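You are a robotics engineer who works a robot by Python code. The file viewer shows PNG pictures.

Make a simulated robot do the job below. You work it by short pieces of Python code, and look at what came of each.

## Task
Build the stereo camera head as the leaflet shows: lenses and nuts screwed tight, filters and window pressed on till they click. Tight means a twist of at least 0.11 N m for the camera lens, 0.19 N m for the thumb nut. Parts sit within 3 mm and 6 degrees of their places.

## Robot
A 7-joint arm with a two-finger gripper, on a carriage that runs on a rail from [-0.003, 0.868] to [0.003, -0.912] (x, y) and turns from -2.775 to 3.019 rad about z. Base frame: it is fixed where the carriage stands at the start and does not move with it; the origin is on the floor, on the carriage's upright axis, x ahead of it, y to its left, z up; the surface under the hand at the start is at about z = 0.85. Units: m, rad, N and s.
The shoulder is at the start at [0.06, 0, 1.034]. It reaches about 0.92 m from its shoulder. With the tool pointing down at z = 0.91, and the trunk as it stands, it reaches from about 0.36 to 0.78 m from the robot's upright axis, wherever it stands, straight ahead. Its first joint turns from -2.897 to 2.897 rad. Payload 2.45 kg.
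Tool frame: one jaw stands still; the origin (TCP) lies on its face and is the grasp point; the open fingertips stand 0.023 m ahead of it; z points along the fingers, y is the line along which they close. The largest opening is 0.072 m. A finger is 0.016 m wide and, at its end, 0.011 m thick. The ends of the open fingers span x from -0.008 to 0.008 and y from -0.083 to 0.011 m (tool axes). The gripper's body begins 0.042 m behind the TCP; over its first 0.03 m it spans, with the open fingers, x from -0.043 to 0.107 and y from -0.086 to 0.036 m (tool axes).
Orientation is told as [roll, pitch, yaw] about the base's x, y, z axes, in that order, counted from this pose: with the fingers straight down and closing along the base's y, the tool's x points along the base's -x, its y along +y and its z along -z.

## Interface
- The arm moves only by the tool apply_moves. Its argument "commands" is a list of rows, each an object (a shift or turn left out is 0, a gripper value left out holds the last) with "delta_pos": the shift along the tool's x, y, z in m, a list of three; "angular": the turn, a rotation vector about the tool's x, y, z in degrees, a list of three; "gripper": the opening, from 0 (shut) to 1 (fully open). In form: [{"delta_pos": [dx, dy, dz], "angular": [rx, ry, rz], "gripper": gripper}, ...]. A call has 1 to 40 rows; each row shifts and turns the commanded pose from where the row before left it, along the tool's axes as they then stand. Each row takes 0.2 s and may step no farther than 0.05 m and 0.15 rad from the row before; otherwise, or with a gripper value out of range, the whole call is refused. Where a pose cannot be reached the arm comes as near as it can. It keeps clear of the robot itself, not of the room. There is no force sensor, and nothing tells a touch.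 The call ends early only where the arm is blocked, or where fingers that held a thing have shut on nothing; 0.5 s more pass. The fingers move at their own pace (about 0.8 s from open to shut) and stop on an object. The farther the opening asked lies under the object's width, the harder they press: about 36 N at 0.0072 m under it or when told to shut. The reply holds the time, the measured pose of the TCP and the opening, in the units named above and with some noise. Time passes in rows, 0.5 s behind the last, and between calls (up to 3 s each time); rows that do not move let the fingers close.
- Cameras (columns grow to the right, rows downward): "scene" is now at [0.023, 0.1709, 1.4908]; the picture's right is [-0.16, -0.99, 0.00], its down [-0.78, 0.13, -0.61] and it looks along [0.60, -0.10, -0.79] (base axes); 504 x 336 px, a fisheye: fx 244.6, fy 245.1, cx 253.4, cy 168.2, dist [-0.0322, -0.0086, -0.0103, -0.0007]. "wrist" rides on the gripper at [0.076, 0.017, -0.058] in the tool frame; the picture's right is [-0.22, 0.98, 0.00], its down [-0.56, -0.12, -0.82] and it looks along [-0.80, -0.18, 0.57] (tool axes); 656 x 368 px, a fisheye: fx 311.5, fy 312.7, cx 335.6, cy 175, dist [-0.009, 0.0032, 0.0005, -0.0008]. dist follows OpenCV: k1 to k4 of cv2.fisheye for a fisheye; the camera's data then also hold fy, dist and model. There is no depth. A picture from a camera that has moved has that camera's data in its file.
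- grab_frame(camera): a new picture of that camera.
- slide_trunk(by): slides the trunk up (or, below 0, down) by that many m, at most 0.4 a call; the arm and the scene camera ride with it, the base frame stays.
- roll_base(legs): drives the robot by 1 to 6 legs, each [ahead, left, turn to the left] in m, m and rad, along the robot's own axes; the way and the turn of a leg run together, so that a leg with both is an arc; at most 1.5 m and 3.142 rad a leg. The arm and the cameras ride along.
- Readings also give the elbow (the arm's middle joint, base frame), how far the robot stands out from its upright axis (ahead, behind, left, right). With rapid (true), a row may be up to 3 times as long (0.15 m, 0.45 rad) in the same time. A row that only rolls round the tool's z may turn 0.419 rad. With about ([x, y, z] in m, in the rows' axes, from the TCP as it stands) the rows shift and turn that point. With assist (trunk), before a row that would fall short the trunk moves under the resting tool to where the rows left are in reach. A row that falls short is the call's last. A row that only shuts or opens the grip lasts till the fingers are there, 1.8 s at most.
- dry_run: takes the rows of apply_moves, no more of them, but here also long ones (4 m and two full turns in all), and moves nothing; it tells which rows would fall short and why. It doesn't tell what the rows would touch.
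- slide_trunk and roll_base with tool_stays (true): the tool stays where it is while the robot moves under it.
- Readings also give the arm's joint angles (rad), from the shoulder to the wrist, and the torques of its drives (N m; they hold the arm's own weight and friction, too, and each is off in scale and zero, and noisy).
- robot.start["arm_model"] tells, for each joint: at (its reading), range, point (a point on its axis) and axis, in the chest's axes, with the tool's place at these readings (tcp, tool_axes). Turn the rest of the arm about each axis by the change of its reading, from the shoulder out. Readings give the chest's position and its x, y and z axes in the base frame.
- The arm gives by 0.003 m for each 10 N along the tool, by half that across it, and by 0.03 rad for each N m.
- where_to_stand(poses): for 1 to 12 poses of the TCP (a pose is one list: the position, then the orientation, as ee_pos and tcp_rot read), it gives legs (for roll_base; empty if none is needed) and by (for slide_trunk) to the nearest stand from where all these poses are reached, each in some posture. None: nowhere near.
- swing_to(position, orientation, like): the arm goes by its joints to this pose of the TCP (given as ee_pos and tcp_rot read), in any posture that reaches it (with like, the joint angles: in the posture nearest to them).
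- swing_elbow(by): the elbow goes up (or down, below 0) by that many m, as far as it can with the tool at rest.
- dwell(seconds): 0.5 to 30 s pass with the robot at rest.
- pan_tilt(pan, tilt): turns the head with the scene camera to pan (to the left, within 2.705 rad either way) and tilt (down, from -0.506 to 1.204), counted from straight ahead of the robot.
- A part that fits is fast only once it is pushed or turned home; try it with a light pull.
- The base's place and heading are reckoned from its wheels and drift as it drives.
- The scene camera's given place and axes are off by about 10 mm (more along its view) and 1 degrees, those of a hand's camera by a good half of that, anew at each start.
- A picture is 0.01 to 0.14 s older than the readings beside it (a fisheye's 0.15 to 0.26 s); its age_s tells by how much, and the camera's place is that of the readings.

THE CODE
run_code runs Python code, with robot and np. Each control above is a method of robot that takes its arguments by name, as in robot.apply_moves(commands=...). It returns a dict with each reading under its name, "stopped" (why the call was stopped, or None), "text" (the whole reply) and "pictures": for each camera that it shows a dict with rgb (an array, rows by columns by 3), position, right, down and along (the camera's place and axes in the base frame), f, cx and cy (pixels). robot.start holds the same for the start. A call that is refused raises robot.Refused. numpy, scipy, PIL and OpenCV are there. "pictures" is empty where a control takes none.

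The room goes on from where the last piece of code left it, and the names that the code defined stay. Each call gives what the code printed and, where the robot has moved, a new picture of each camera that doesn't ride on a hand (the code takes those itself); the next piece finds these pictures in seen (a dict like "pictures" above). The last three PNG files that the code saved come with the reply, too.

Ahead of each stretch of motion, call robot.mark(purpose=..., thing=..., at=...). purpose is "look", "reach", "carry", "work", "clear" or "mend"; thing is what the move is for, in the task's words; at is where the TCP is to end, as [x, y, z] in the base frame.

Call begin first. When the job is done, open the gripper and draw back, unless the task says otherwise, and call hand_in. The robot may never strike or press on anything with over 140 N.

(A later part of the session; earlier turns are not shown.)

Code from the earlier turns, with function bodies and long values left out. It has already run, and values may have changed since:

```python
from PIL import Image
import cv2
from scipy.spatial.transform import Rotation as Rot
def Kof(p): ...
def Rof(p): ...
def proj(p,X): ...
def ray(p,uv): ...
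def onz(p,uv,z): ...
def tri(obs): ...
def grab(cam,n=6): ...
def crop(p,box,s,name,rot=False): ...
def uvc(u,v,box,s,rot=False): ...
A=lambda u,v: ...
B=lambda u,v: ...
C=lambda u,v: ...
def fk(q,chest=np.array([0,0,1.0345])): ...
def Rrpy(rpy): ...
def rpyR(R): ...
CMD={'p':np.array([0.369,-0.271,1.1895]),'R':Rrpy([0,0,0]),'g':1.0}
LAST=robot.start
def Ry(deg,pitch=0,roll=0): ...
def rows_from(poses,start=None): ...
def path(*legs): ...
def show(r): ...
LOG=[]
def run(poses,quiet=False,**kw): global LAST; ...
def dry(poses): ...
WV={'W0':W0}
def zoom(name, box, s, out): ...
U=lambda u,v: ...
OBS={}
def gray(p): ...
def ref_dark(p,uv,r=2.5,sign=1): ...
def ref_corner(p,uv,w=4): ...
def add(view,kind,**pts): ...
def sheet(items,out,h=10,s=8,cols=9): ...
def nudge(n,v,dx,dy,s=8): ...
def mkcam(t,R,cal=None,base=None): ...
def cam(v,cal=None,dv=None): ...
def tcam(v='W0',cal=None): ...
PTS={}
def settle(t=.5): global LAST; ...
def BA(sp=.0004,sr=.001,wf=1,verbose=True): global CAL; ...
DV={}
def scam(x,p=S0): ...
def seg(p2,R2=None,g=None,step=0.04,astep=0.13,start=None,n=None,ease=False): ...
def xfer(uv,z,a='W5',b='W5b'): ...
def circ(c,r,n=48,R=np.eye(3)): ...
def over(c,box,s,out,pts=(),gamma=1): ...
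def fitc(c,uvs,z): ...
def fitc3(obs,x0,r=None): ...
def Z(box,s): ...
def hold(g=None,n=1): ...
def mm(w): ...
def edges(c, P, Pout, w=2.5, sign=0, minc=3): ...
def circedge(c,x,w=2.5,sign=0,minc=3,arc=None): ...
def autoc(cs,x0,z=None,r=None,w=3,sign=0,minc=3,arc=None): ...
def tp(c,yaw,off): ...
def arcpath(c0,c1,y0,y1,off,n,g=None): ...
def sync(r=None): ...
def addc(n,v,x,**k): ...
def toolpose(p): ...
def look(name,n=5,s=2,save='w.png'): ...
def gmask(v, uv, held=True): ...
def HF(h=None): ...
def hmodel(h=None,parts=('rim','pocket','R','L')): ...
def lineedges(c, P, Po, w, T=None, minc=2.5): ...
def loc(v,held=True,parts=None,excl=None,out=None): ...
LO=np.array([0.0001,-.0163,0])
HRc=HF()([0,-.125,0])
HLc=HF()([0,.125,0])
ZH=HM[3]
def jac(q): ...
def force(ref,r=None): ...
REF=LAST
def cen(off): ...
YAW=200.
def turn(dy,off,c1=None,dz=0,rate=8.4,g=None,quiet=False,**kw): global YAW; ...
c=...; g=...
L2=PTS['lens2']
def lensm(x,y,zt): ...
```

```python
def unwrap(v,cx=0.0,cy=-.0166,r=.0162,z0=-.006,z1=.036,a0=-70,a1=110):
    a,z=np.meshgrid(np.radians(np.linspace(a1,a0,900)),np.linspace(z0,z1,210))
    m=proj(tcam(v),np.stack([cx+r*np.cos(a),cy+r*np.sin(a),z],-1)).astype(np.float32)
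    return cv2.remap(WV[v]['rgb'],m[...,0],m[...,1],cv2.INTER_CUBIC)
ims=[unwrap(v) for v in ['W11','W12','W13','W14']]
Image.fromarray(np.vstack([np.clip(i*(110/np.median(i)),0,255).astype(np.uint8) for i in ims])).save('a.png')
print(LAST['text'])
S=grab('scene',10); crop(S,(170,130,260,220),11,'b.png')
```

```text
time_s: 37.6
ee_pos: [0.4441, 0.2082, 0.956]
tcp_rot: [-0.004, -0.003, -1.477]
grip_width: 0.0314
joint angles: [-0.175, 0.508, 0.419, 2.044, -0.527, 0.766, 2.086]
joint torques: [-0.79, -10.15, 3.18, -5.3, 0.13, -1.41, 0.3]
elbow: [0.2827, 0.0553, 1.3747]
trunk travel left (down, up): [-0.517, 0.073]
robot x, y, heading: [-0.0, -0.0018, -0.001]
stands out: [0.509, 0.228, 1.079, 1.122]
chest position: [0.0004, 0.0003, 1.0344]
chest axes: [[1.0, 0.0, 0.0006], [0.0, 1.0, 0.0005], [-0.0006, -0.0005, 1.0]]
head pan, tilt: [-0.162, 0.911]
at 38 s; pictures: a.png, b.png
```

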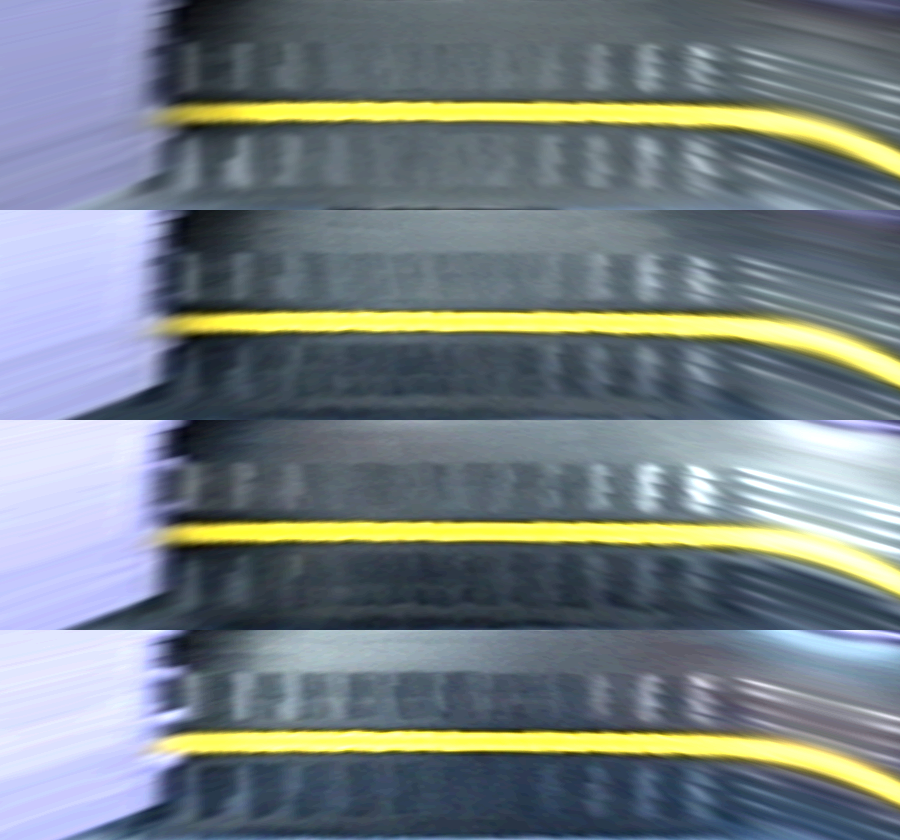

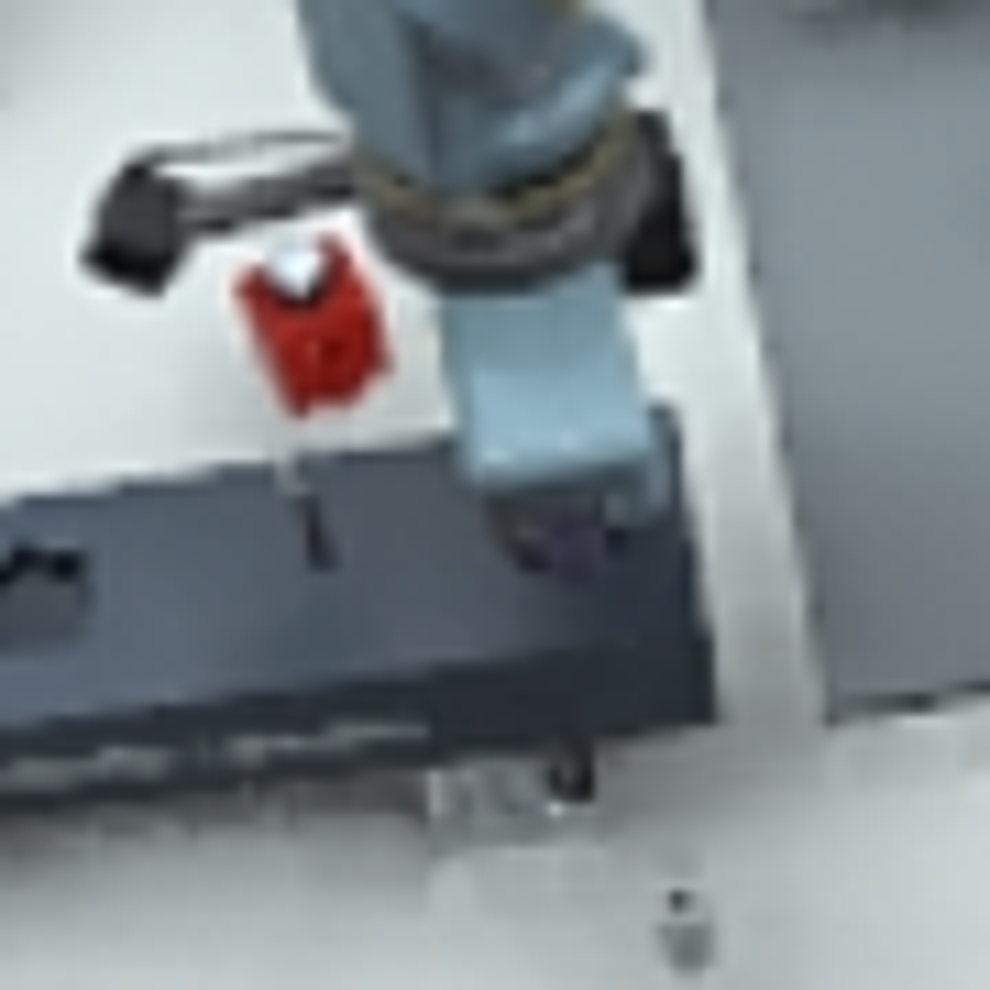

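```python
turn(-48,LO,[.4290,.2083],dz=0); print('F',force(REF))
run(seg(CMD['p']+[0,0,.0065],step=.0035)); print('F',force(REF))
```

```text
t 39.2 pos [0.4404, 0.1967, 0.9553] rpy [  -0.2    0.  -132.4] w 0.0314 | err mm [-0.5 -0.4  3.1] deg [0.16 0.17 0.65] | stopped None
   q [-0.316, 0.464, 0.204, 2.08, -0.337, 0.712, 2.752] tau [-0.13, -9.23, 1.4, -3.75, 0.27, -0.43, 0.16]
F [ 5.5 -7.9 -6.6]
t 39.9 pos [0.4403, 0.1966, 0.9554] rpy [ 0.000e+00 -1.000e-01 -1.328e+02] w 0.0314 | err mm [-0.6 -0.5 -3.3] deg [-0.08  0.08  0.25] | stopped None
   q [-0.319, 0.461, 0.199, 2.082, -0.335, 0.712, 2.758] tau [-0.09, -15.18, 1.46, -6.94, 0.16, -0.28, 0.14]
F [ 5.4 -9.   8.3]
at 40 s; pictures: scene
```

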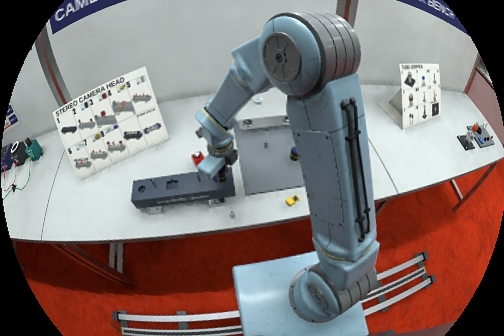

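```python
def spin(dy,off,rate=20,pre=(),post=(),quiet=False):
    # pure rolls about the part's axis; pre/post: (tool-frame shift, gripper) rows
    global YAW,LAST
    n=max(1,int(np.ceil(abs(dy)/rate))); rows=[]; p,R=CMD['p'].copy(),CMD['R'].copy(); gg=CMD['g']
    def sh(L):
        nonlocal p,gg
        for d,g in L:
            row={'delta_pos':[float(v) for v in d]}
            if g is not None: row['gripper']=float(g); gg=g
            rows.append(row); p=p+R@np.array(d,float)
    sh(pre)
    if dy:
        c=p+R@off; rows+=[{'angular':[0,0,float(-dy/n)]} for i in range(n)]; R=R@Rot.from_euler('z',-dy,degrees=True).as_matrix(); p=c-R@off
    sh(post)
    r=robot.apply_moves(commands=rows,about=[float(v) for v in off]); LAST=r; CMD.update(p=p,R=R,g=gg); YAW+=dy
    LOG.append((dict(CMD),{k:v for k,v in r.items() if k!='pictures'}))
    if r['stopped']: print(r['text']); raise RuntimeError('stopped')
    if not quiet: show(r)
    return r
O=[0,0,0]
def rewind(dy,off,w,cl=.004,dz=0,dz2=0):
    o=off+[0,-cl,0]
    pre=([([0,0,-dz],None)] if dz else [])+[(O,mm(w)),([0,cl,0],None)]
    return spin(dy,o,rate=22,pre=pre,post=[([0,-cl,-dz2],None),(O,0.)])
robot.mark(purpose='work',thing='camera lens',at=tp([.429,.2083,.955],-130,LO)[0].tolist())
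rewind(348,LO,40.5,dz=-.0033,dz2=.0005)
spin(-170,LO,rate=14,pre=[([0,0,.0015],None)])
```

```text
Traceback (most recent call last):
  File "code35", line 27, in <module>
    rewind(348,LO,40.5,dz=-.0033,dz2=.0005)
    ~~~~~~^^^^^^^^^^^^^^^^^^^^^^^^^^^^^^^^^
  File "code35", line 25, in rewind
    return spin(dy,o,rate=22,pre=pre,post=[([0,-cl,-dz2],None),(O,0.)])
  File "code35", line 16, in spin
    r=robot.apply_moves(commands=rows,about=[float(v) for v in off]); LAST=r; CMD.update(p=p,R=R,g=gg); YAW+=dy
Refused: row 4 steps farther than a row can; nothing moved
at 40 s; pictures: scene
```

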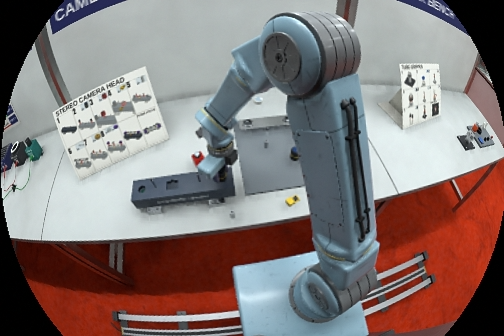

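```python
def rewind(dy,off,w,cl=.004,z=None,c=None,g=0.):
    global YAW
    c0=cen(off); P=[]
    if z is not None: c0[2]=z; P.append((*tp(c0,YAW,off),None))
    o=off+[0,-cl,0]; c1=c0.copy()
    if c is not None: c1[:len(c)]=c
    P+=[(*tp(c0,YAW,off),mm(w)),(*tp(c0,YAW,o),None)]
    P+=arcpath(c0,c1,YAW,YAW+dy,o,int(np.ceil(abs(dy)/17))); y=YAW+dy
    P+=[(*tp(c1,y,off),None)]+([(*tp(c1,y,off),None),(*tp(c1,y,off),g)] if g is not None else [])
    run(P,rapid=True); YAW=y
print(YAW)
rewind(345,LO,40.5,z=.9555,c=[.4287,.2085])
turn(-170,LO,[.429,.2085],dz=-.0015,rate=12,rapid=True)
```

```text
-133.0
t 46.0 pos [0.4369, 0.1951, 0.9547] rpy [-2.000e-01  1.000e-01 -1.477e+02] w 0.0314 | err mm [-0.4  0.5 -0.8] deg [ 0.21 -0.01  0.29] | stopped None
   q [0.382, 0.853, 1.257, 2.096, -1.335, 1.185, -2.601] tau [-1.0, -12.13, 10.33, -3.26, 0.57, -0.17, 0.17]
t 49.4 pos [0.4176, 0.2203, 0.9543] rpy [-0.1  0.1 41.9] w 0.0314 | err mm [-0.6 -0.4  0.3] deg [-0.16  0.01 -0.12] | stopped None
   q [0.131, 0.621, 0.911, 2.107, -0.965, 0.894, 0.284] tau [-1.17, -10.83, 6.62, -3.1, 0.62, 0.38, 0.18]
at 49 s; pictures: scene
```

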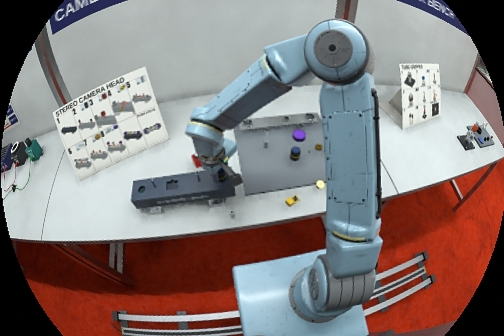

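```python
look('W15',save=None)
turn(-175,LO,[.429,.2084],dz=-.0005,rate=12,rapid=True)
settle(); look('W16'); c=loc('W16',parts=['rim','pocket','L']); g=autoc([tcam('W16')],g,r=.012,minc=1.5); print(((c['t']+c['R']@(g[:3]))-HRc).round(4))
def knurl(vs,out='a.png',**k):
    ims=[unwrap(v,**k) for v in vs]
    Image.fromarray(np.vstack([np.clip(i*(110/np.median(i)),0,255).astype(np.uint8) for i in ims])).save(out)
knurl(['W15','W16'])
```

```text
t 52.7 pos [0.4394, 0.197, 0.9539] rpy [-1.000e-01  1.000e-01 -1.333e+02] w 0.0314 | err mm [-1.5 -0.2  0.4] deg [ 0.12  0.04 -0.33] | stopped None
   q [-0.325, 0.464, 0.194, 2.084, -0.328, 0.702, 2.765] tau [1.08, -11.57, 0.05, -3.5, -0.13, 0.25, 0.09]
t 53.2 pos [0.4394, 0.197, 0.9539] rpy [-1.000e-01  1.000e-01 -1.333e+02] w 0.0314 | err mm [-1.5 -0.2  0.4] deg [ 0.12  0.04 -0.33] | stopped None
   q [-0.325, 0.464, 0.194, 2.084, -0.328, 0.702, 2.765] tau [1.27, -11.36, -0.05, -3.68, -0.28, 0.4, 0.04]
loc W16 n 25 mad 0.22 dv [ 0.71  0.26 -0.51] t [0.4416 0.1968 0.9535] t-cmd [ 0.78 -0.38  0.01]
circle [-0.      -0.01646 -0.00621  0.012  ] n [60] mad mm 0.05
[-0.     -0.0003  0.0412]
at 53 s; pictures: scene, w.png, a.png
```

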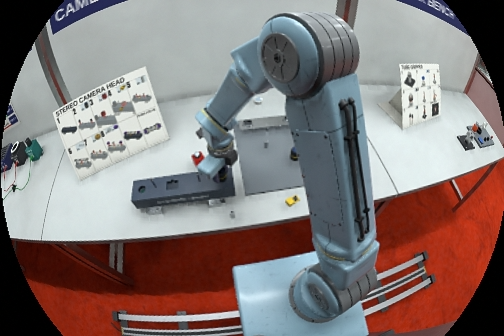

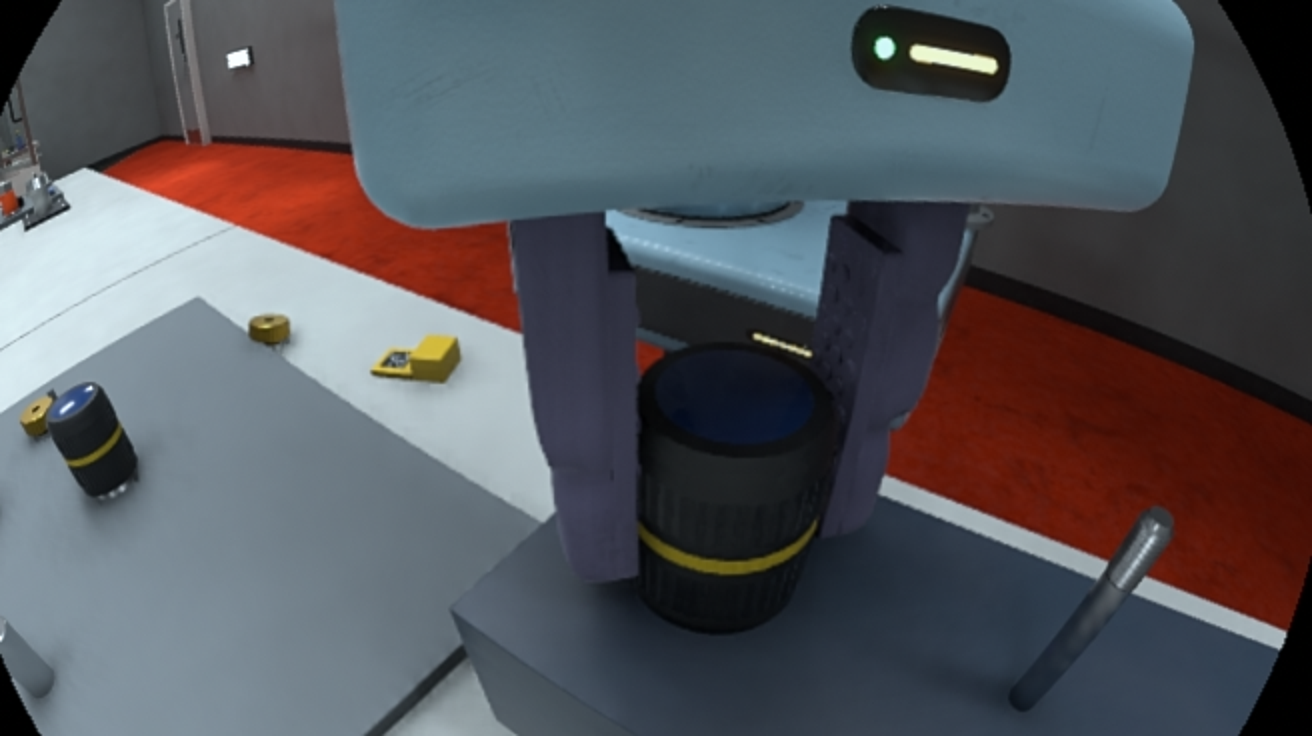

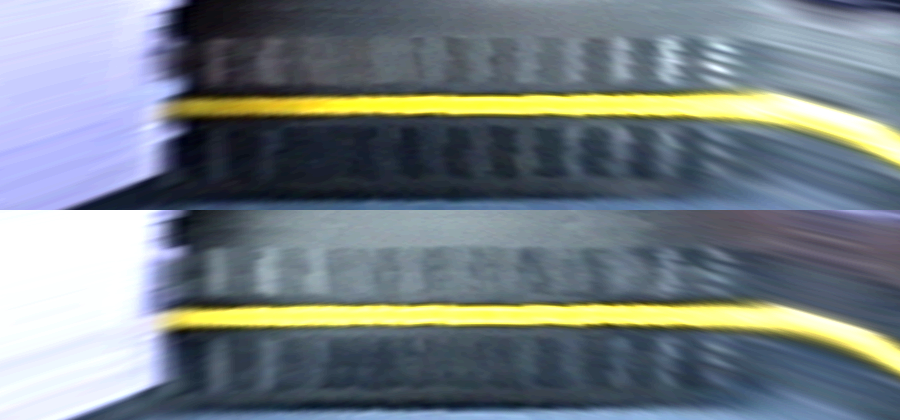

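```python
def lag(r=None):
    r=LAST if r is None else r
    return float(np.degrees(Rot.from_matrix(Rrpy(r['tcp_rot'])@CMD['R'].T).as_rotvec())[2])
def stroke(parts,off,cxy,dz0=-.001,pitch=.0008,thr=.45):
    for i,a in enumerate(parts):
        turn(-a,off,cxy,dz=(dz0 if i==0 else 0)-pitch*a/360,rate=12,rapid=True)
        if LAST['joint torques'][6]>thr or lag()>.9: print('RESISTS'); return True
    return False
rewind(345,LO,40.5,z=.9543,c=[.4287,.2085]); look('W17',save=None)
stroke([115,115,115],LO,[.4293,.2085])
settle(); look('W18'); c=loc('W18',parts=['rim','pocket','L']); g=autoc([tcam('W18')],g,r=.012,minc=1.5); print(((c['t']+c['R']@(g[:3]))-HRc).round(4)); knurl(['W17','W18'])
```

```text
t 59.2 pos [0.4366, 0.1939, 0.9554] rpy [-1.000e-01  0.000e+00 -1.476e+02] w 0.0314 | err mm [-0.7 -0.7  1.1] deg [0.1  0.06 0.41] | stopped None
   q [0.387, 0.866, 1.269, 2.098, -1.347, 1.201, -2.599] tau [-1.36, -12.07, 10.18, -3.44, 0.45, -0.32, 0.18]
t 61.7 pos [0.4138, 0.2096, 0.9543] rpy [-0.1 -0.1 97.5] w 0.0314 | err mm [0.7 3.  1.3] deg [ 0.13 -0.1   0.46] | stopped None
   q [0.271, 0.702, 1.096, 2.147, -1.138, 0.981, -0.585] tau [1.89, -11.49, 6.15, -2.86, 0.06, 0.62, 0.15]
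t 64.1 pos [0.4357, 0.223, 0.9554] rpy [ -0.1  -0.3 -17.6] w 0.0314 | err mm [ 1.3 -1.   2.6] deg [-0.2  -0.24  0.35] | stopped None
   q [-0.017, 0.564, 0.689, 2.058, -0.775, 0.824, 1.161] tau [-1.35, -10.34, 7.54, -1.89, 1.52, 1.21, 0.16]
t 66.4 pos [0.4391, 0.1966, 0.954] rpy [-1.000e-01 -4.000e-01 -1.328e+02] w 0.0314 | err mm [-2.1 -0.7  1.5] deg [-0.25  0.32  0.19] | stopped None
   q [-0.307, 0.466, 0.216, 2.08, -0.353, 0.716, 2.772] tau [-0.13, -12.25, 1.28, -6.7, 0.06, -0.48, 0.17]
t 66.9 pos [0.4391, 0.1966, 0.954] rpy [-1.000e-01 -4.000e-01 -1.328e+02] w 0.0314 | err mm [-2.1 -0.7  1.5] deg [-0.25  0.32  0.19] | stopped None
   q [-0.307, 0.466, 0.216, 2.08, -0.353, 0.716, 2.772] tau [0.5, -12.8, 1.73, -6.55, 0.11, -0.99, 0.27]
loc W18 n 25 mad 0.1 dv [ 0.22  0.15 -0.41] t [0.4411 0.1963 0.9539] t-cmd [-0.   -0.99  1.35]
circle [ 0.00515 -0.01422 -0.00957  0.012  ] n [51] mad mm 0.092
[0.0046 0.0013 0.0449]
at 67 s; pictures: scene, w.png, a.png
```

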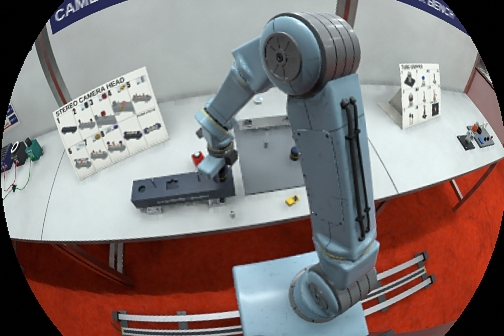

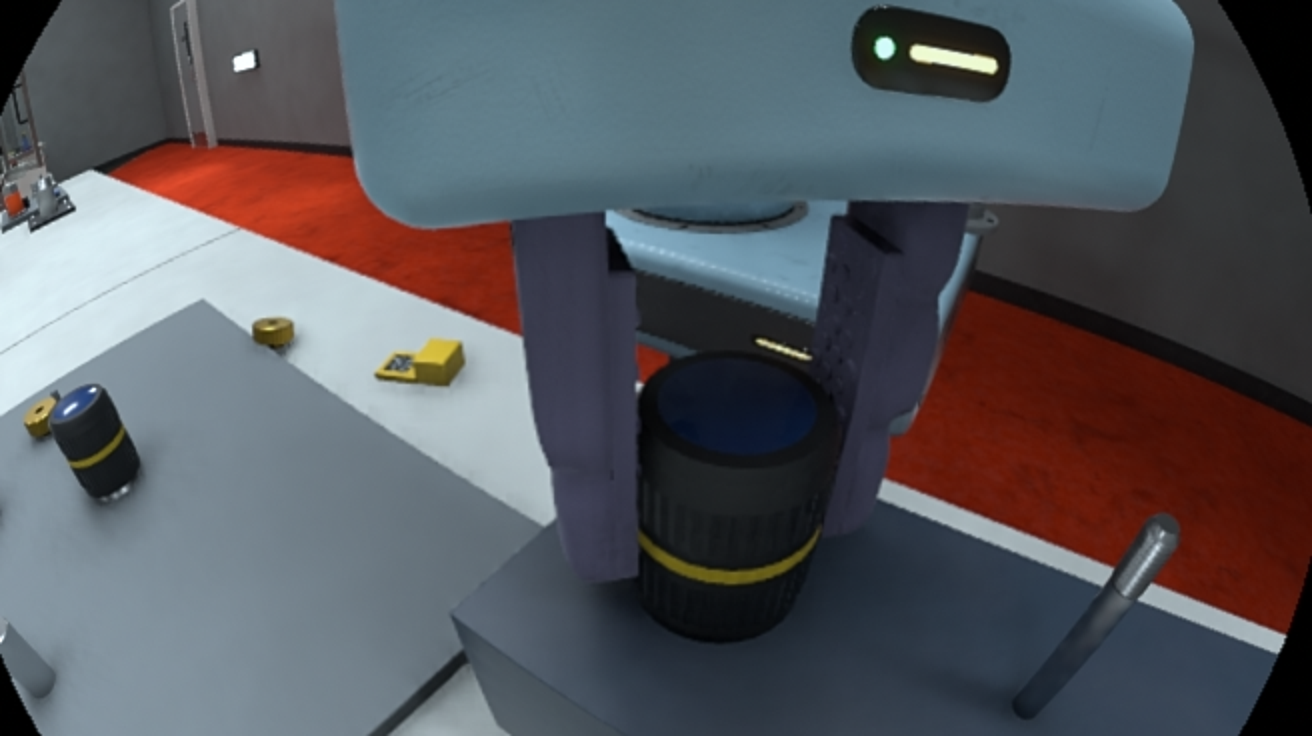

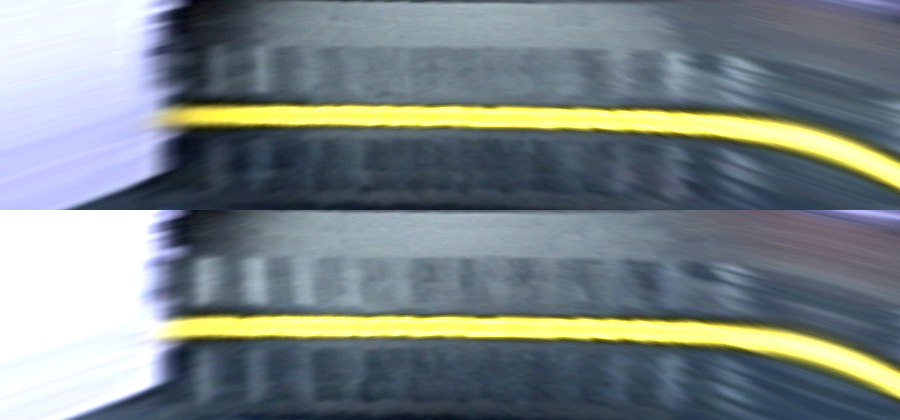

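```python
def glass(v,z0=-.005):
    tc=tcam(v); best=None
    for dz in (-.0012,0,.0012):
        x=np.array([0,-.0165,z0+dz,.012]); n=len(circedge(tc,x,1.2,0,1.5))
        if best is None or n>best[0]: best=(n,x)
    return autoc([tc],best[1],r=.012,minc=1.5,w=2)
def ringz(v,cx=0.):
    im=unwrap(v,cx=cx).astype(float)[:,420:560]; y=np.clip(im[...,0]-im[...,2],0,None).mean(1); y=np.clip(y-y.max()*.3,0,None)
    return (y*np.linspace(-.006,.036,210)).sum()/y.sum()
for v in ['W16','W18']:
    c=cam(v); g=glass(v); a=c['R'].T@(HRc+[0,0,.02]-c['t']); print(v,((c['t']+c['R']@(g[:3]))-HRc).round(4),'ring h',c['t'][2]-ringz(v,a[0])-ZH)
rewind(345,LO,40.5,z=.9535,c=[.4287,.2087]); look('W19',save=None)
stroke([115,115,115],LO,[.4293,.2087],dz0=0)
settle(); look('W20'); v='W20'; c=loc(v,parts=['rim','pocket','L']); a=c['R'].T@(HRc+[0,0,.02]-c['t']); print('ring h',c['t'][2]-ringz(v,a[0])-ZH); knurl(['W19','W20'])
```

```text
circle [-0.      -0.01646 -0.0062   0.012  ] n [60] mad mm 0.059
W16 [-0.     -0.0003  0.0412] ring h 0.02022490462408244
circle [ 0.00084 -0.01663 -0.00501  0.012  ] n [60] mad mm 0.065
W18 [-0.0001 -0.0002  0.0403] ring h 0.019370138625956934
t 72.9 pos [0.4365, 0.1946, 0.9551] rpy [   0.2    0.3 -147.5] w 0.0314 | err mm [-0.8 -0.2  1.6] deg [-0.04 -0.36  0.52] | stopped None
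   q [0.38, 0.853, 1.255, 2.1, -1.34, 1.183, -2.597] tau [-0.67, -11.73, 10.57, -3.49, 0.31, -0.42, 0.16]
t 75.3 pos [0.4132, 0.208, 0.9553] rpy [-0.1 -0.1 98.2] w 0.0314 | err mm [0.1 1.2 2.1] deg [ 0.13 -0.1   1.2 ] | stopped None
   q [0.265, 0.696, 1.087, 2.147, -1.129, 0.977, -0.6] tau [2.25, -11.67, 5.6, -3.99, 0.36, 0.75, 0.57]
RESISTS
t 75.8 pos [0.4132, 0.208, 0.9553] rpy [-0.1  0.  98.1] w 0.0314 | err mm [0.1 1.2 2.1] deg [ 0.02 -0.11  1.09] | stopped None
   q [0.265, 0.696, 1.086, 2.145, -1.129, 0.977, -0.6] tau [1.49, -11.31, 6.13, -4.13, 0.28, 0.82, 0.51]
loc W20 n 14 mad 0.2 dv [ 0.13 -0.4  -0.21] t [0.4135 0.2067 0.9549] t-cmd [ 0.35 -0.09  1.64]
ring h 0.0192791577756366
at 76 s; pictures: scene, w.png, a.png
```

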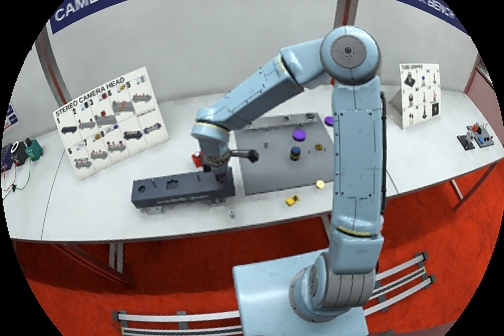

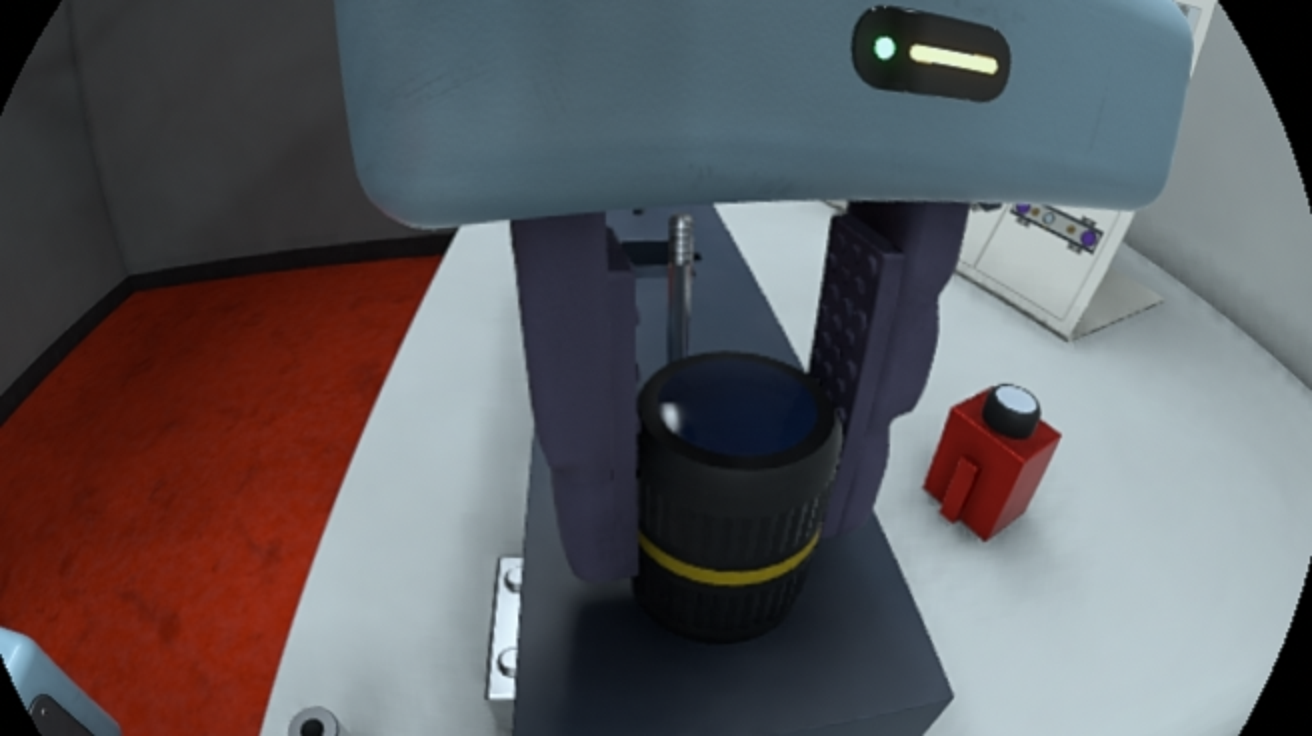

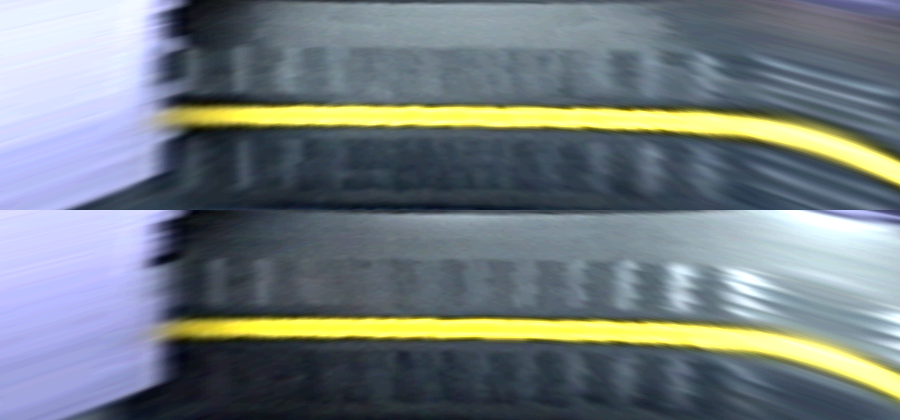

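```python
from scipy.interpolate import PchipInterpolator
def flow(wps,off,g=None,step=.04,rate=8.2,r=.03,slow=.012,slow0=.012):
    # wps: list of (centre xyz, yaw); corners are rounded; slow at both ends
    global YAW
    W=np.array([[*cen(off),YAW]]+[[*c,y] for c,y in wps],float)
    D=[W[0]]
    for i in range(1,len(W)):
        if i<len(W)-1:
            a=W[i-1]-W[i]; b=W[i+1]-W[i]; A_=W[i]+a*min(.5,r/max(np.linalg.norm(a[:3]),1e-6)); B_=W[i]+b*min(.5,r/max(np.linalg.norm(b[:3]),1e-6))
            D+=list(np.linspace(D[-1],A_,40)[1:]); D+=[(1-t)**2*A_+2*t*(1-t)*W[i]+t*t*B_ for t in np.linspace(0,1,30)[1:]]
        else: D+=list(np.linspace(D[-1],W[i],40)[1:])
    D=np.array(D); ds=np.linalg.norm(np.diff(D[:,:3],axis=0),axis=1); s=np.cumsum(ds)
    v=np.minimum(step,np.minimum(slow0+.6*s,slow+.5*(s[-1]-s)))
    T=np.r_[0,np.cumsum(np.maximum(ds/v,abs(np.diff(D[:,3]))/rate)+1e-9)]; n=int(np.ceil(T[-1]))
    Q=np.stack([np.interp(np.linspace(0,T[-1],n+1)[1:],T,D[:,k]) for k in range(4)],1)
    return [(*tp(q[:3],q[3],off),g) for q in Q]
def go(wps,off,**k):
    global YAW
    run(flow(wps,off,**k),quiet=True); YAW=wps[-1][1]
def release(w,cl=.003):
    run(hold(mm(w))+[(CMD['p']+CMD['R']@np.array([0,cl,0]),CMD['R'],None)],quiet=True)
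L2=PTS['lens2'].copy(); LOo=LO+[0,-.004,0]
robot.mark(purpose='clear',thing='camera lens',at=[*CMD['p'][:2],1.01]); release(43,.004)
robot.mark(purpose='reach',thing='second camera lens',at=tp([*L2[:2],.895],140,LO)[0].tolist())
c=cen(LOo)
go([([c[0],c[1],1.015],YAW),([*L2[:2],.965],140),([*L2[:2],.8955],140)],LOo); settle(); look('W21')
g=autoc([tcam('W21')],[*(cam('W21')['R'].T@(L2-cam('W21')['t'])),.012],r=.012,minc=1.5)
z1=over(tcam('W21'),(560,300,920,680),4,'b.png',[circ(g[:3],.012)],gamma=.6)
```

```text
t 80.2 pos [0.5021, -0.0595, 0.8945] rpy [-1.000e-01 -1.000e-01  1.403e+02] w 0.0423 | err mm [-0.5  1.6 -1. ] deg [0.16 0.01 0.26] | stopped None
   q [0.869, 0.918, 1.059, 2.053, -1.372, 1.04, -1.894] tau [0.21, -13.86, 9.07, -3.27, -0.03, -0.24, 0.16]
circle [ 0.00398 -0.01694 -0.01053  0.012  ] n [39] mad mm 0.127
at 80 s; pictures: scene, w.png, b.png
```

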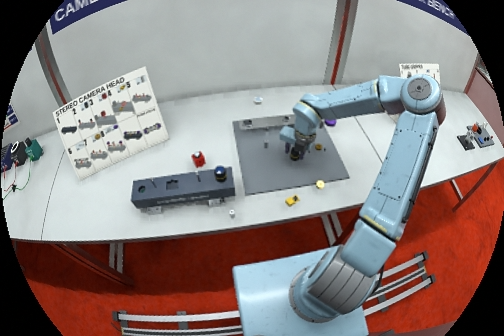

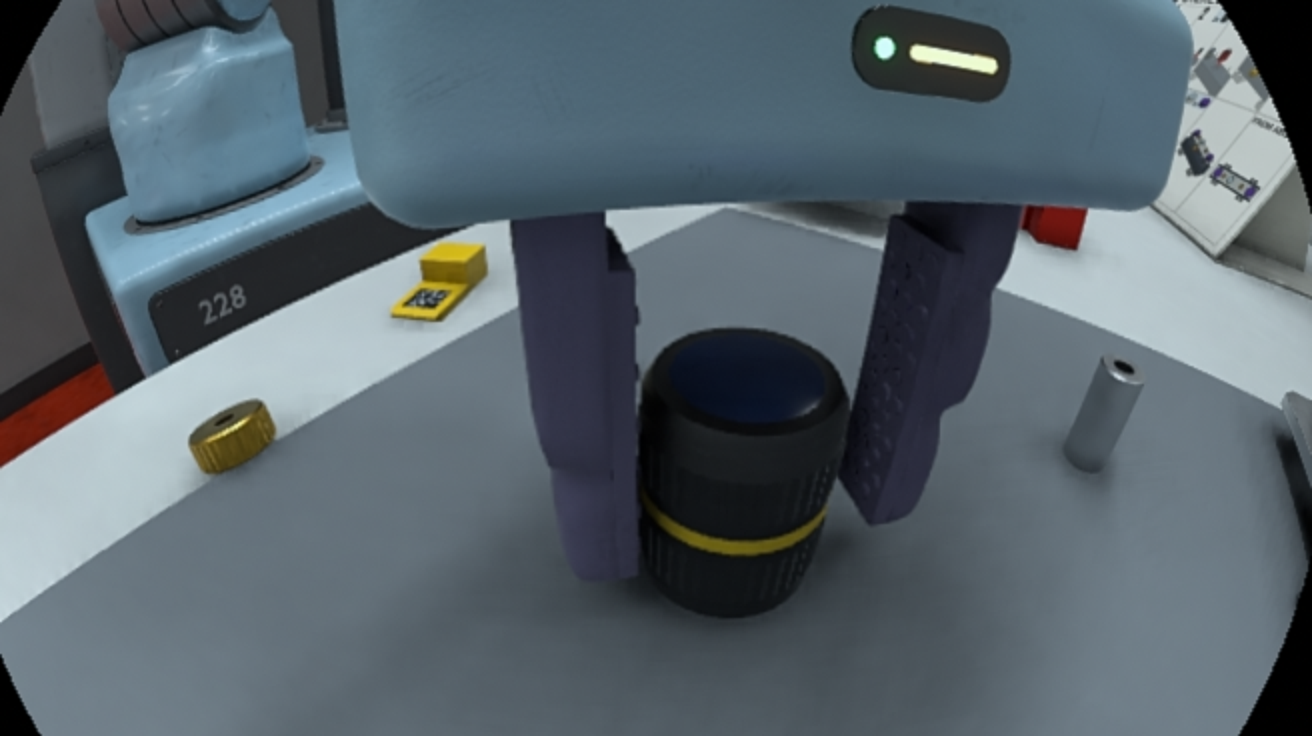

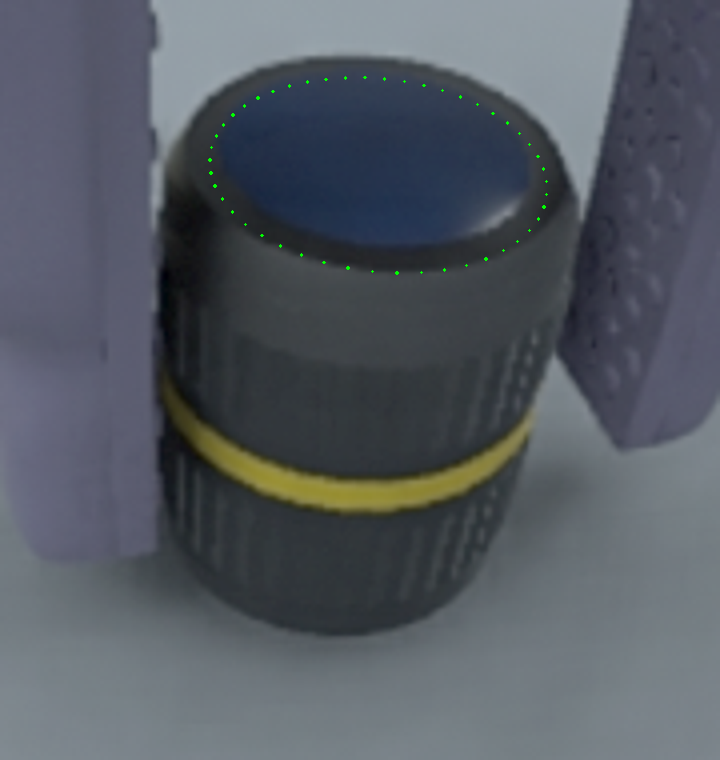

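```python
tc=tcam('W21'); f=fitc(tc,[z1(*q) for q in [(218,150),(360,77),(530,180),(390,246)]],-.007); g=autoc([tc],f[:4],r=.012,w=1.5,minc=1.5)
d=np.array([g[0],g[1]+.0165,0]); print(d); assert np.linalg.norm(d)<.005
P=seg(CMD['p']+CMD['R']@d+[0,0,.0005]); P+=[(P[-1][0],P[-1][1],0.)]; run(P)
ZG=LAST['ee_pos'][2]
robot.mark(purpose='carry',thing='second camera lens',at=tp([*HLc[:2],.956],235,LO)[0].tolist())
c=cen(LO); wp=[([c[0],c[1],.97],143),([.47,.25,1.035],195),([HLc[0],HLc[1],1.03],232),([HLc[0]-.001,HLc[1],.998],235)]
d=dry(flow(wp,LO))
if 'every row' in d['text']:
    go(wp,LO); settle(); look('W22'); HP=['rim','pocket','L']; c=loc('W22'); g=glass('W22',-.007); print(((c['t']+c['R']@(g[:3]))-HLc).round(4))
```

```text
circle [-0.00257 -0.0194  -0.00724  0.012  ] n [60] mad mm 0.082
[-0.00256918 -0.00289922  0.        ]
t 81.0 pos [0.5023, -0.055, 0.8947] rpy [-3.000e-01 -1.000e-01  1.402e+02] w 0.0316 | err mm [-0.2  2.2 -1.3] deg [ 0.29 -0.1   0.2 ] | stopped None
   q [0.862, 0.915, 1.061, 2.054, -1.368, 1.042, -1.883] tau [0.74, -12.61, 9.38, -3.37, -0.03, -0.16, 0.1]
would fall short: row 17 (row 17: joint 7 at its end (1 is at the shoulder); short by 0.023 m and 0.07 rad; another posture of the arm reaches the last pose; with assist the robot looks for a place from which the rows are in reach)
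at 81 s; pictures: scene
```

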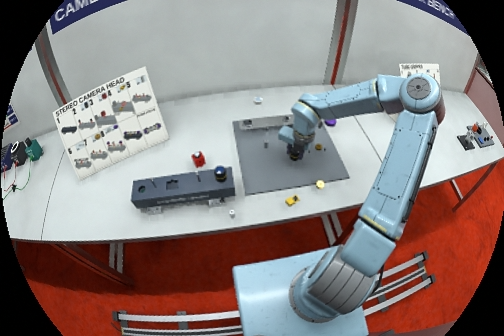

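```python
for y in (222,214,206,198):
    wp=[([c[0],c[1],.97],143),([.47,.25,1.035],185),([HLc[0],HLc[1],1.03],y-2),([HLc[0]-.001,HLc[1],.998],y)]
    d=dry(flow(wp,LO))
    if 'every row' in d['text']: break
y-=4; print(y)
wp=[([c[0],c[1],.97],143),([.47,.25,1.035],185),([HLc[0],HLc[1],1.03],y-2),([HLc[0]-.001,HLc[1],.998],y)]
go(wp,LO); settle(); look('W22'); HP=['rim','pocket','L']; c=loc('W22'); g=glass('W22',-.007); print(((c['t']+c['R']@(g[:3]))-HLc).round(4))
autoc([c],[*HLc,.013],z=ZH,minc=1.5,arc=[(YAW+60,YAW-60)])
over(c,(560,300,920,736),5,'b.png',[circ(HLc,.013),circ(c['t']+c['R']@(g[:3]),.012)],gamma=.6);
```

```text
every row is in reach
218
t 85.6 pos [0.4361, 0.4447, 1.0013] rpy [-1.000e-01 -1.000e-01 -1.418e+02] w 0.0316 | err mm [-1.2 -0.8  3.3] deg [-0.03  0.13  0.19] | stopped None
   q [-0.278, 0.993, 1.161, 1.438, -1.375, 1.559, -2.765] tau [0.6, -16.32, 10.86, -4.73, 0.06, -0.11, 0.16]
loc W22 n 168 mad 0.28 dv [-0.33  0.54 -0.51] t [0.4374 0.4452 1.0009] t-cmd [ 0.12 -0.33  2.88]
circle [ 0.00063 -0.0166  -0.00627  0.012  ] n [60] mad mm 0.058
[-0.0007  0.0002  0.0886]
circle [0.42836 0.45833 0.91857 0.01313] n [35] mad mm 0.051
at 86 s; pictures: scene, w.png, b.png
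```

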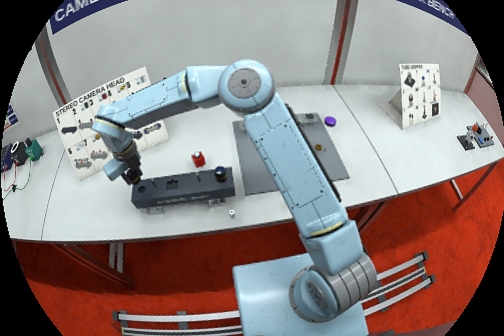

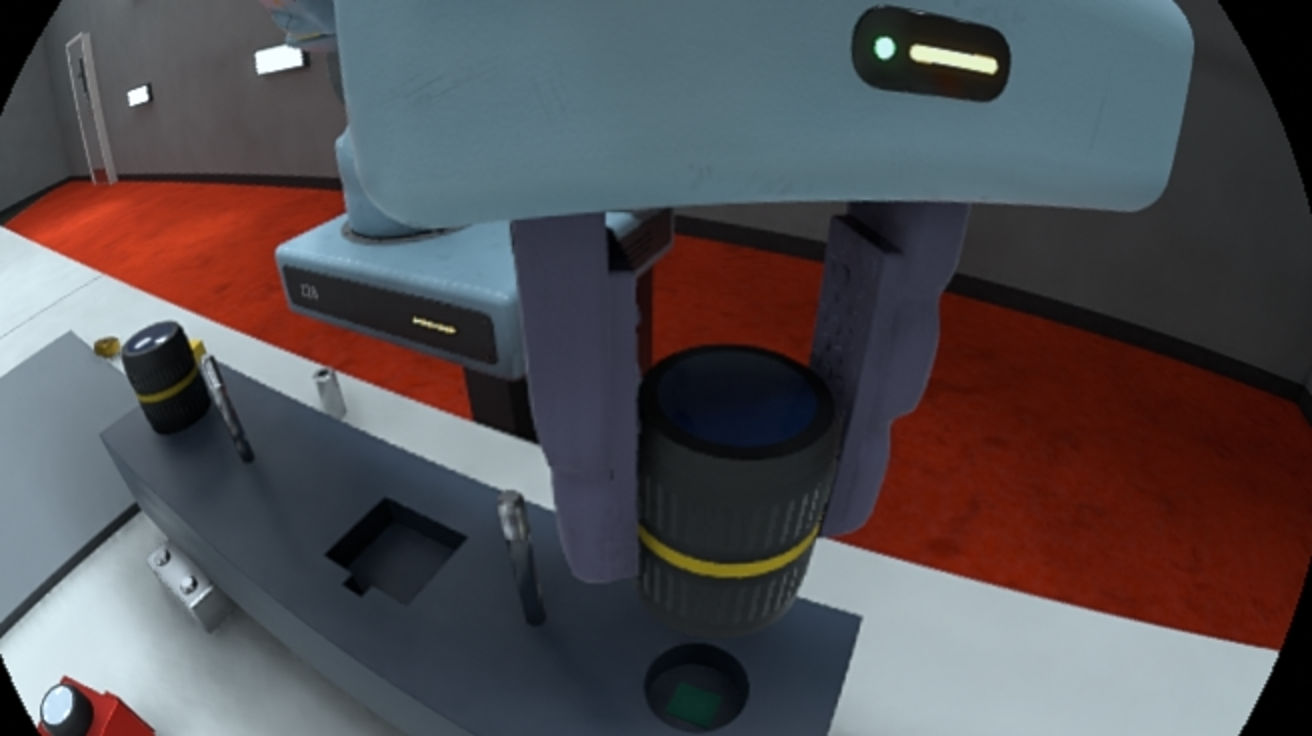

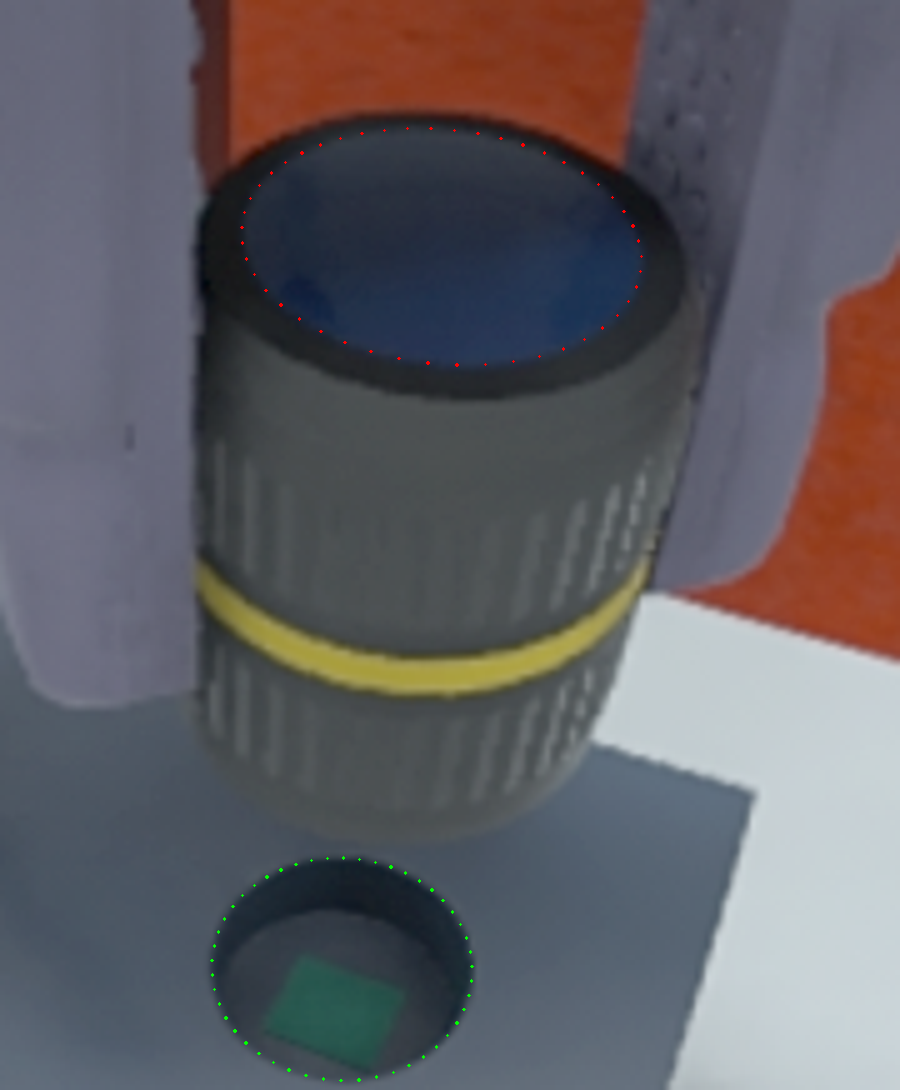

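```python
LO2=np.array([.0005,-.0164,0])
run(seg(CMD['p']+[.0007,-.0002,-.0405],step=.015,ease=True),quiet=True); settle(); look('W23')
c=loc('W23',parts=['rim','pocket']); e=(c['t']+c['R']@(LO2+[0,0,-.0063+.0445]))-HLc; print(e.round(4))
```

```text
t 87.3 pos [0.4346, 0.4461, 0.9586] rpy [-1.000e-01 -1.000e-01 -1.418e+02] w 0.0316 | err mm [-3.4  0.8  1.1] deg [0.02 0.16 0.19] | stopped None
   q [-0.281, 1.044, 1.131, 1.485, -1.395, 1.47, -2.691] tau [0.06, -16.84, 11.14, -4.54, 0.05, -0.09, 0.09]
loc W23 n 156 mad 0.38 dv [ 0.23  0.18 -0.78] t [0.4357 0.4451 0.9579] t-cmd [-2.33 -0.2   0.44]
[-0.0025 -0.      0.0012]
at 87 s; pictures: scene, w.png
```

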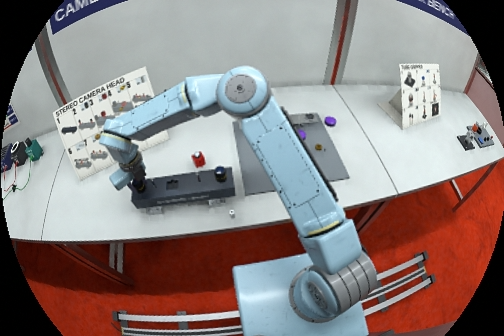

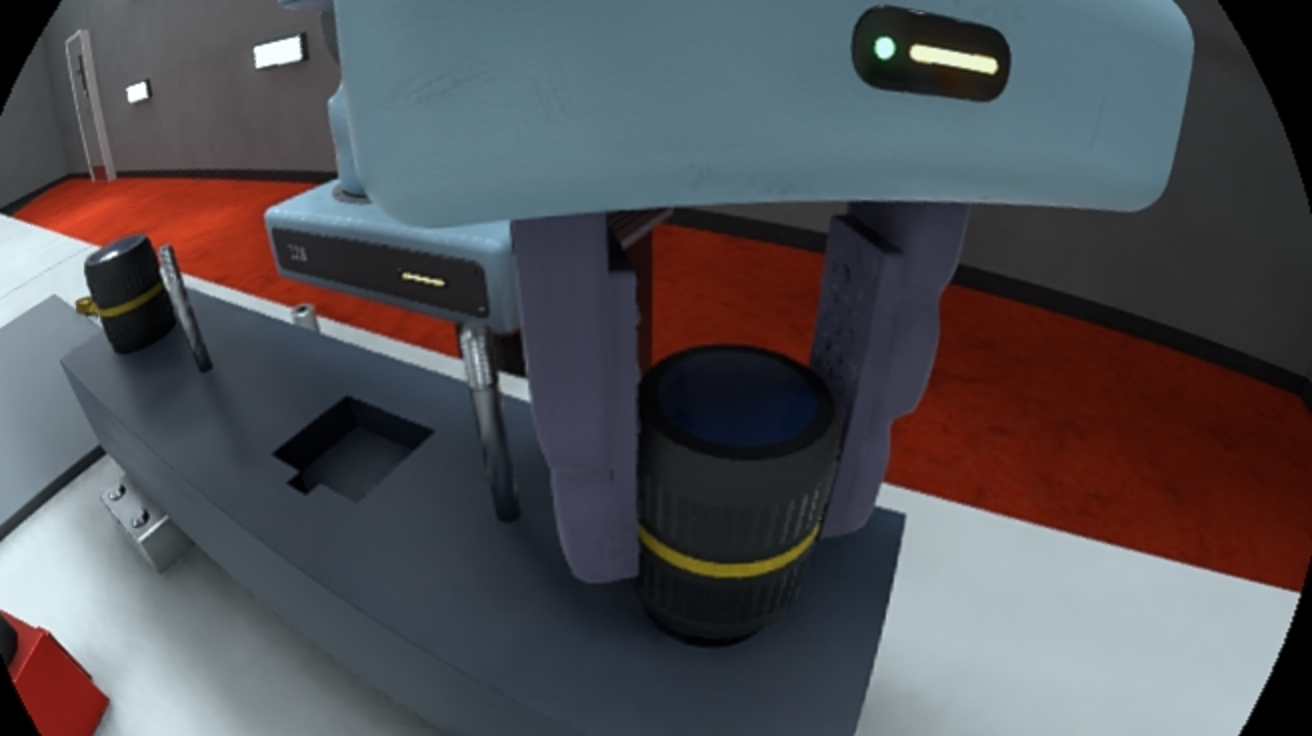

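```python
run(seg(CMD['p']+[.0024,0,0]),quiet=True); settle(); look('W24',save=None)
c=loc('W24',parts=['rim','pocket']); e=(c['t']+c['R']@(LO2+[0,0,-.0063+.0445]))-HLc; print(e.round(4))
if np.hypot(*e[:2])<.0006:
    REF=LAST; robot.mark(purpose='work',thing='second camera lens',at=(CMD['p']+[0,0,-.006]).tolist())
    run(seg(CMD['p']+[-e[0]*.7,-e[1]*.7,-.0065],step=.0025),quiet=True); settle(); print('F',force(REF)); look('W25',save=None)
    c=loc('W25',parts=['rim','pocket']); e=(c['t']+c['R']@(LO2+[0,0,-.0063+.0445]))-HLc; print(e.round(4))
```

```text
t 88.3 pos [0.4379, 0.4452, 0.9587] rpy [-1.000e-01 -1.000e-01 -1.418e+02] w 0.0316 | err mm [-2.5 -0.1  1.2] deg [0.02 0.16 0.19] | stopped None
   q [-0.281, 1.045, 1.127, 1.48, -1.395, 1.471, -2.698] tau [-0.05, -16.85, 10.94, -4.27, 0.05, -0.1, 0.17]
loc W24 n 154 mad 0.27 dv [-0.01 -0.45 -0.46] t [0.4387 0.4451 0.9578] t-cmd [-1.74 -0.25  0.31]
[ 0.0004 -0.0001  0.0011]
t 89.6 pos [0.4372, 0.4453, 0.9551] rpy [  -0.2    0.  -141.6] w 0.0316 | err mm [-2.9 -0.1  4.1] deg [0.14 0.11 0.36] | stopped None
   q [-0.276, 1.059, 1.145, 1.482, -1.417, 1.482, -2.691] tau [0.51, -14.47, 8.11, -3.16, -0.1, -0.19, 0.19]
F [ 1.2 -0.5 -7. ]
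loc W25 n 153 mad 0.29 dv [-0.33  0.06  0.25] t [0.438  0.4451 0.9553] t-cmd [-2.08 -0.36  4.28]
[-0.0002 -0.0001 -0.0014]
at 90 s; pictures: scene
```

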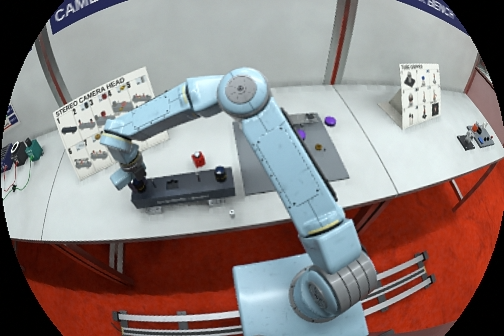

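```python
cL=HLc[:2]+[.0005,0]
turn(-170,LO2,cL,dz=.0003,rate=11,rapid=True)
turn(-170,LO2,cL,dz=-.0002,rate=12,rapid=True)
z0=LAST['ee_pos'][2]
run(seg([*CMD['p'][:2],z0+.0025],step=.0035)); print(z0,LAST['ee_pos'][2])
```

```text
t 93.1 pos [0.418, 0.47, 0.9541] rpy [-0.3 -0.1 48.7] w 0.0316 | err mm [1.  0.2 2.8] deg [-0.15 -0.25  0.7 ] | stopped None
   q [-0.417, 0.962, 0.937, 1.452, -1.199, 1.351, 0.262] tau [-1.98, -13.89, 9.44, -3.01, 0.99, 0.15, 0.14]
t 96.4 pos [0.4409, 0.4493, 0.9542] rpy [-1.000e-01 -1.000e-01 -1.215e+02] w 0.0316 | err mm [-1.6 -0.   3.1] deg [0.01 0.13 0.48] | stopped None
   q [-0.585, 0.812, 0.48, 1.456, -0.726, 1.147, 2.976] tau [-0.81, -15.08, 4.39, -3.94, 0.44, 0.2, 0.08]
t 97.1 pos [0.4409, 0.4493, 0.9542] rpy [-1.000e-01 -1.000e-01 -1.216e+02] w 0.0316 | err mm [-1.6 -0.  -2.5] deg [-0.02  0.08  0.36] | stopped None
   q [-0.627, 0.796, 0.407, 1.457, -0.658, 1.129, 2.939] tau [-0.96, -19.58, 5.98, -7.45, 0.58, 0.46, 0.04]
0.9542 0.9542
at 97 s; pictures: scene
```

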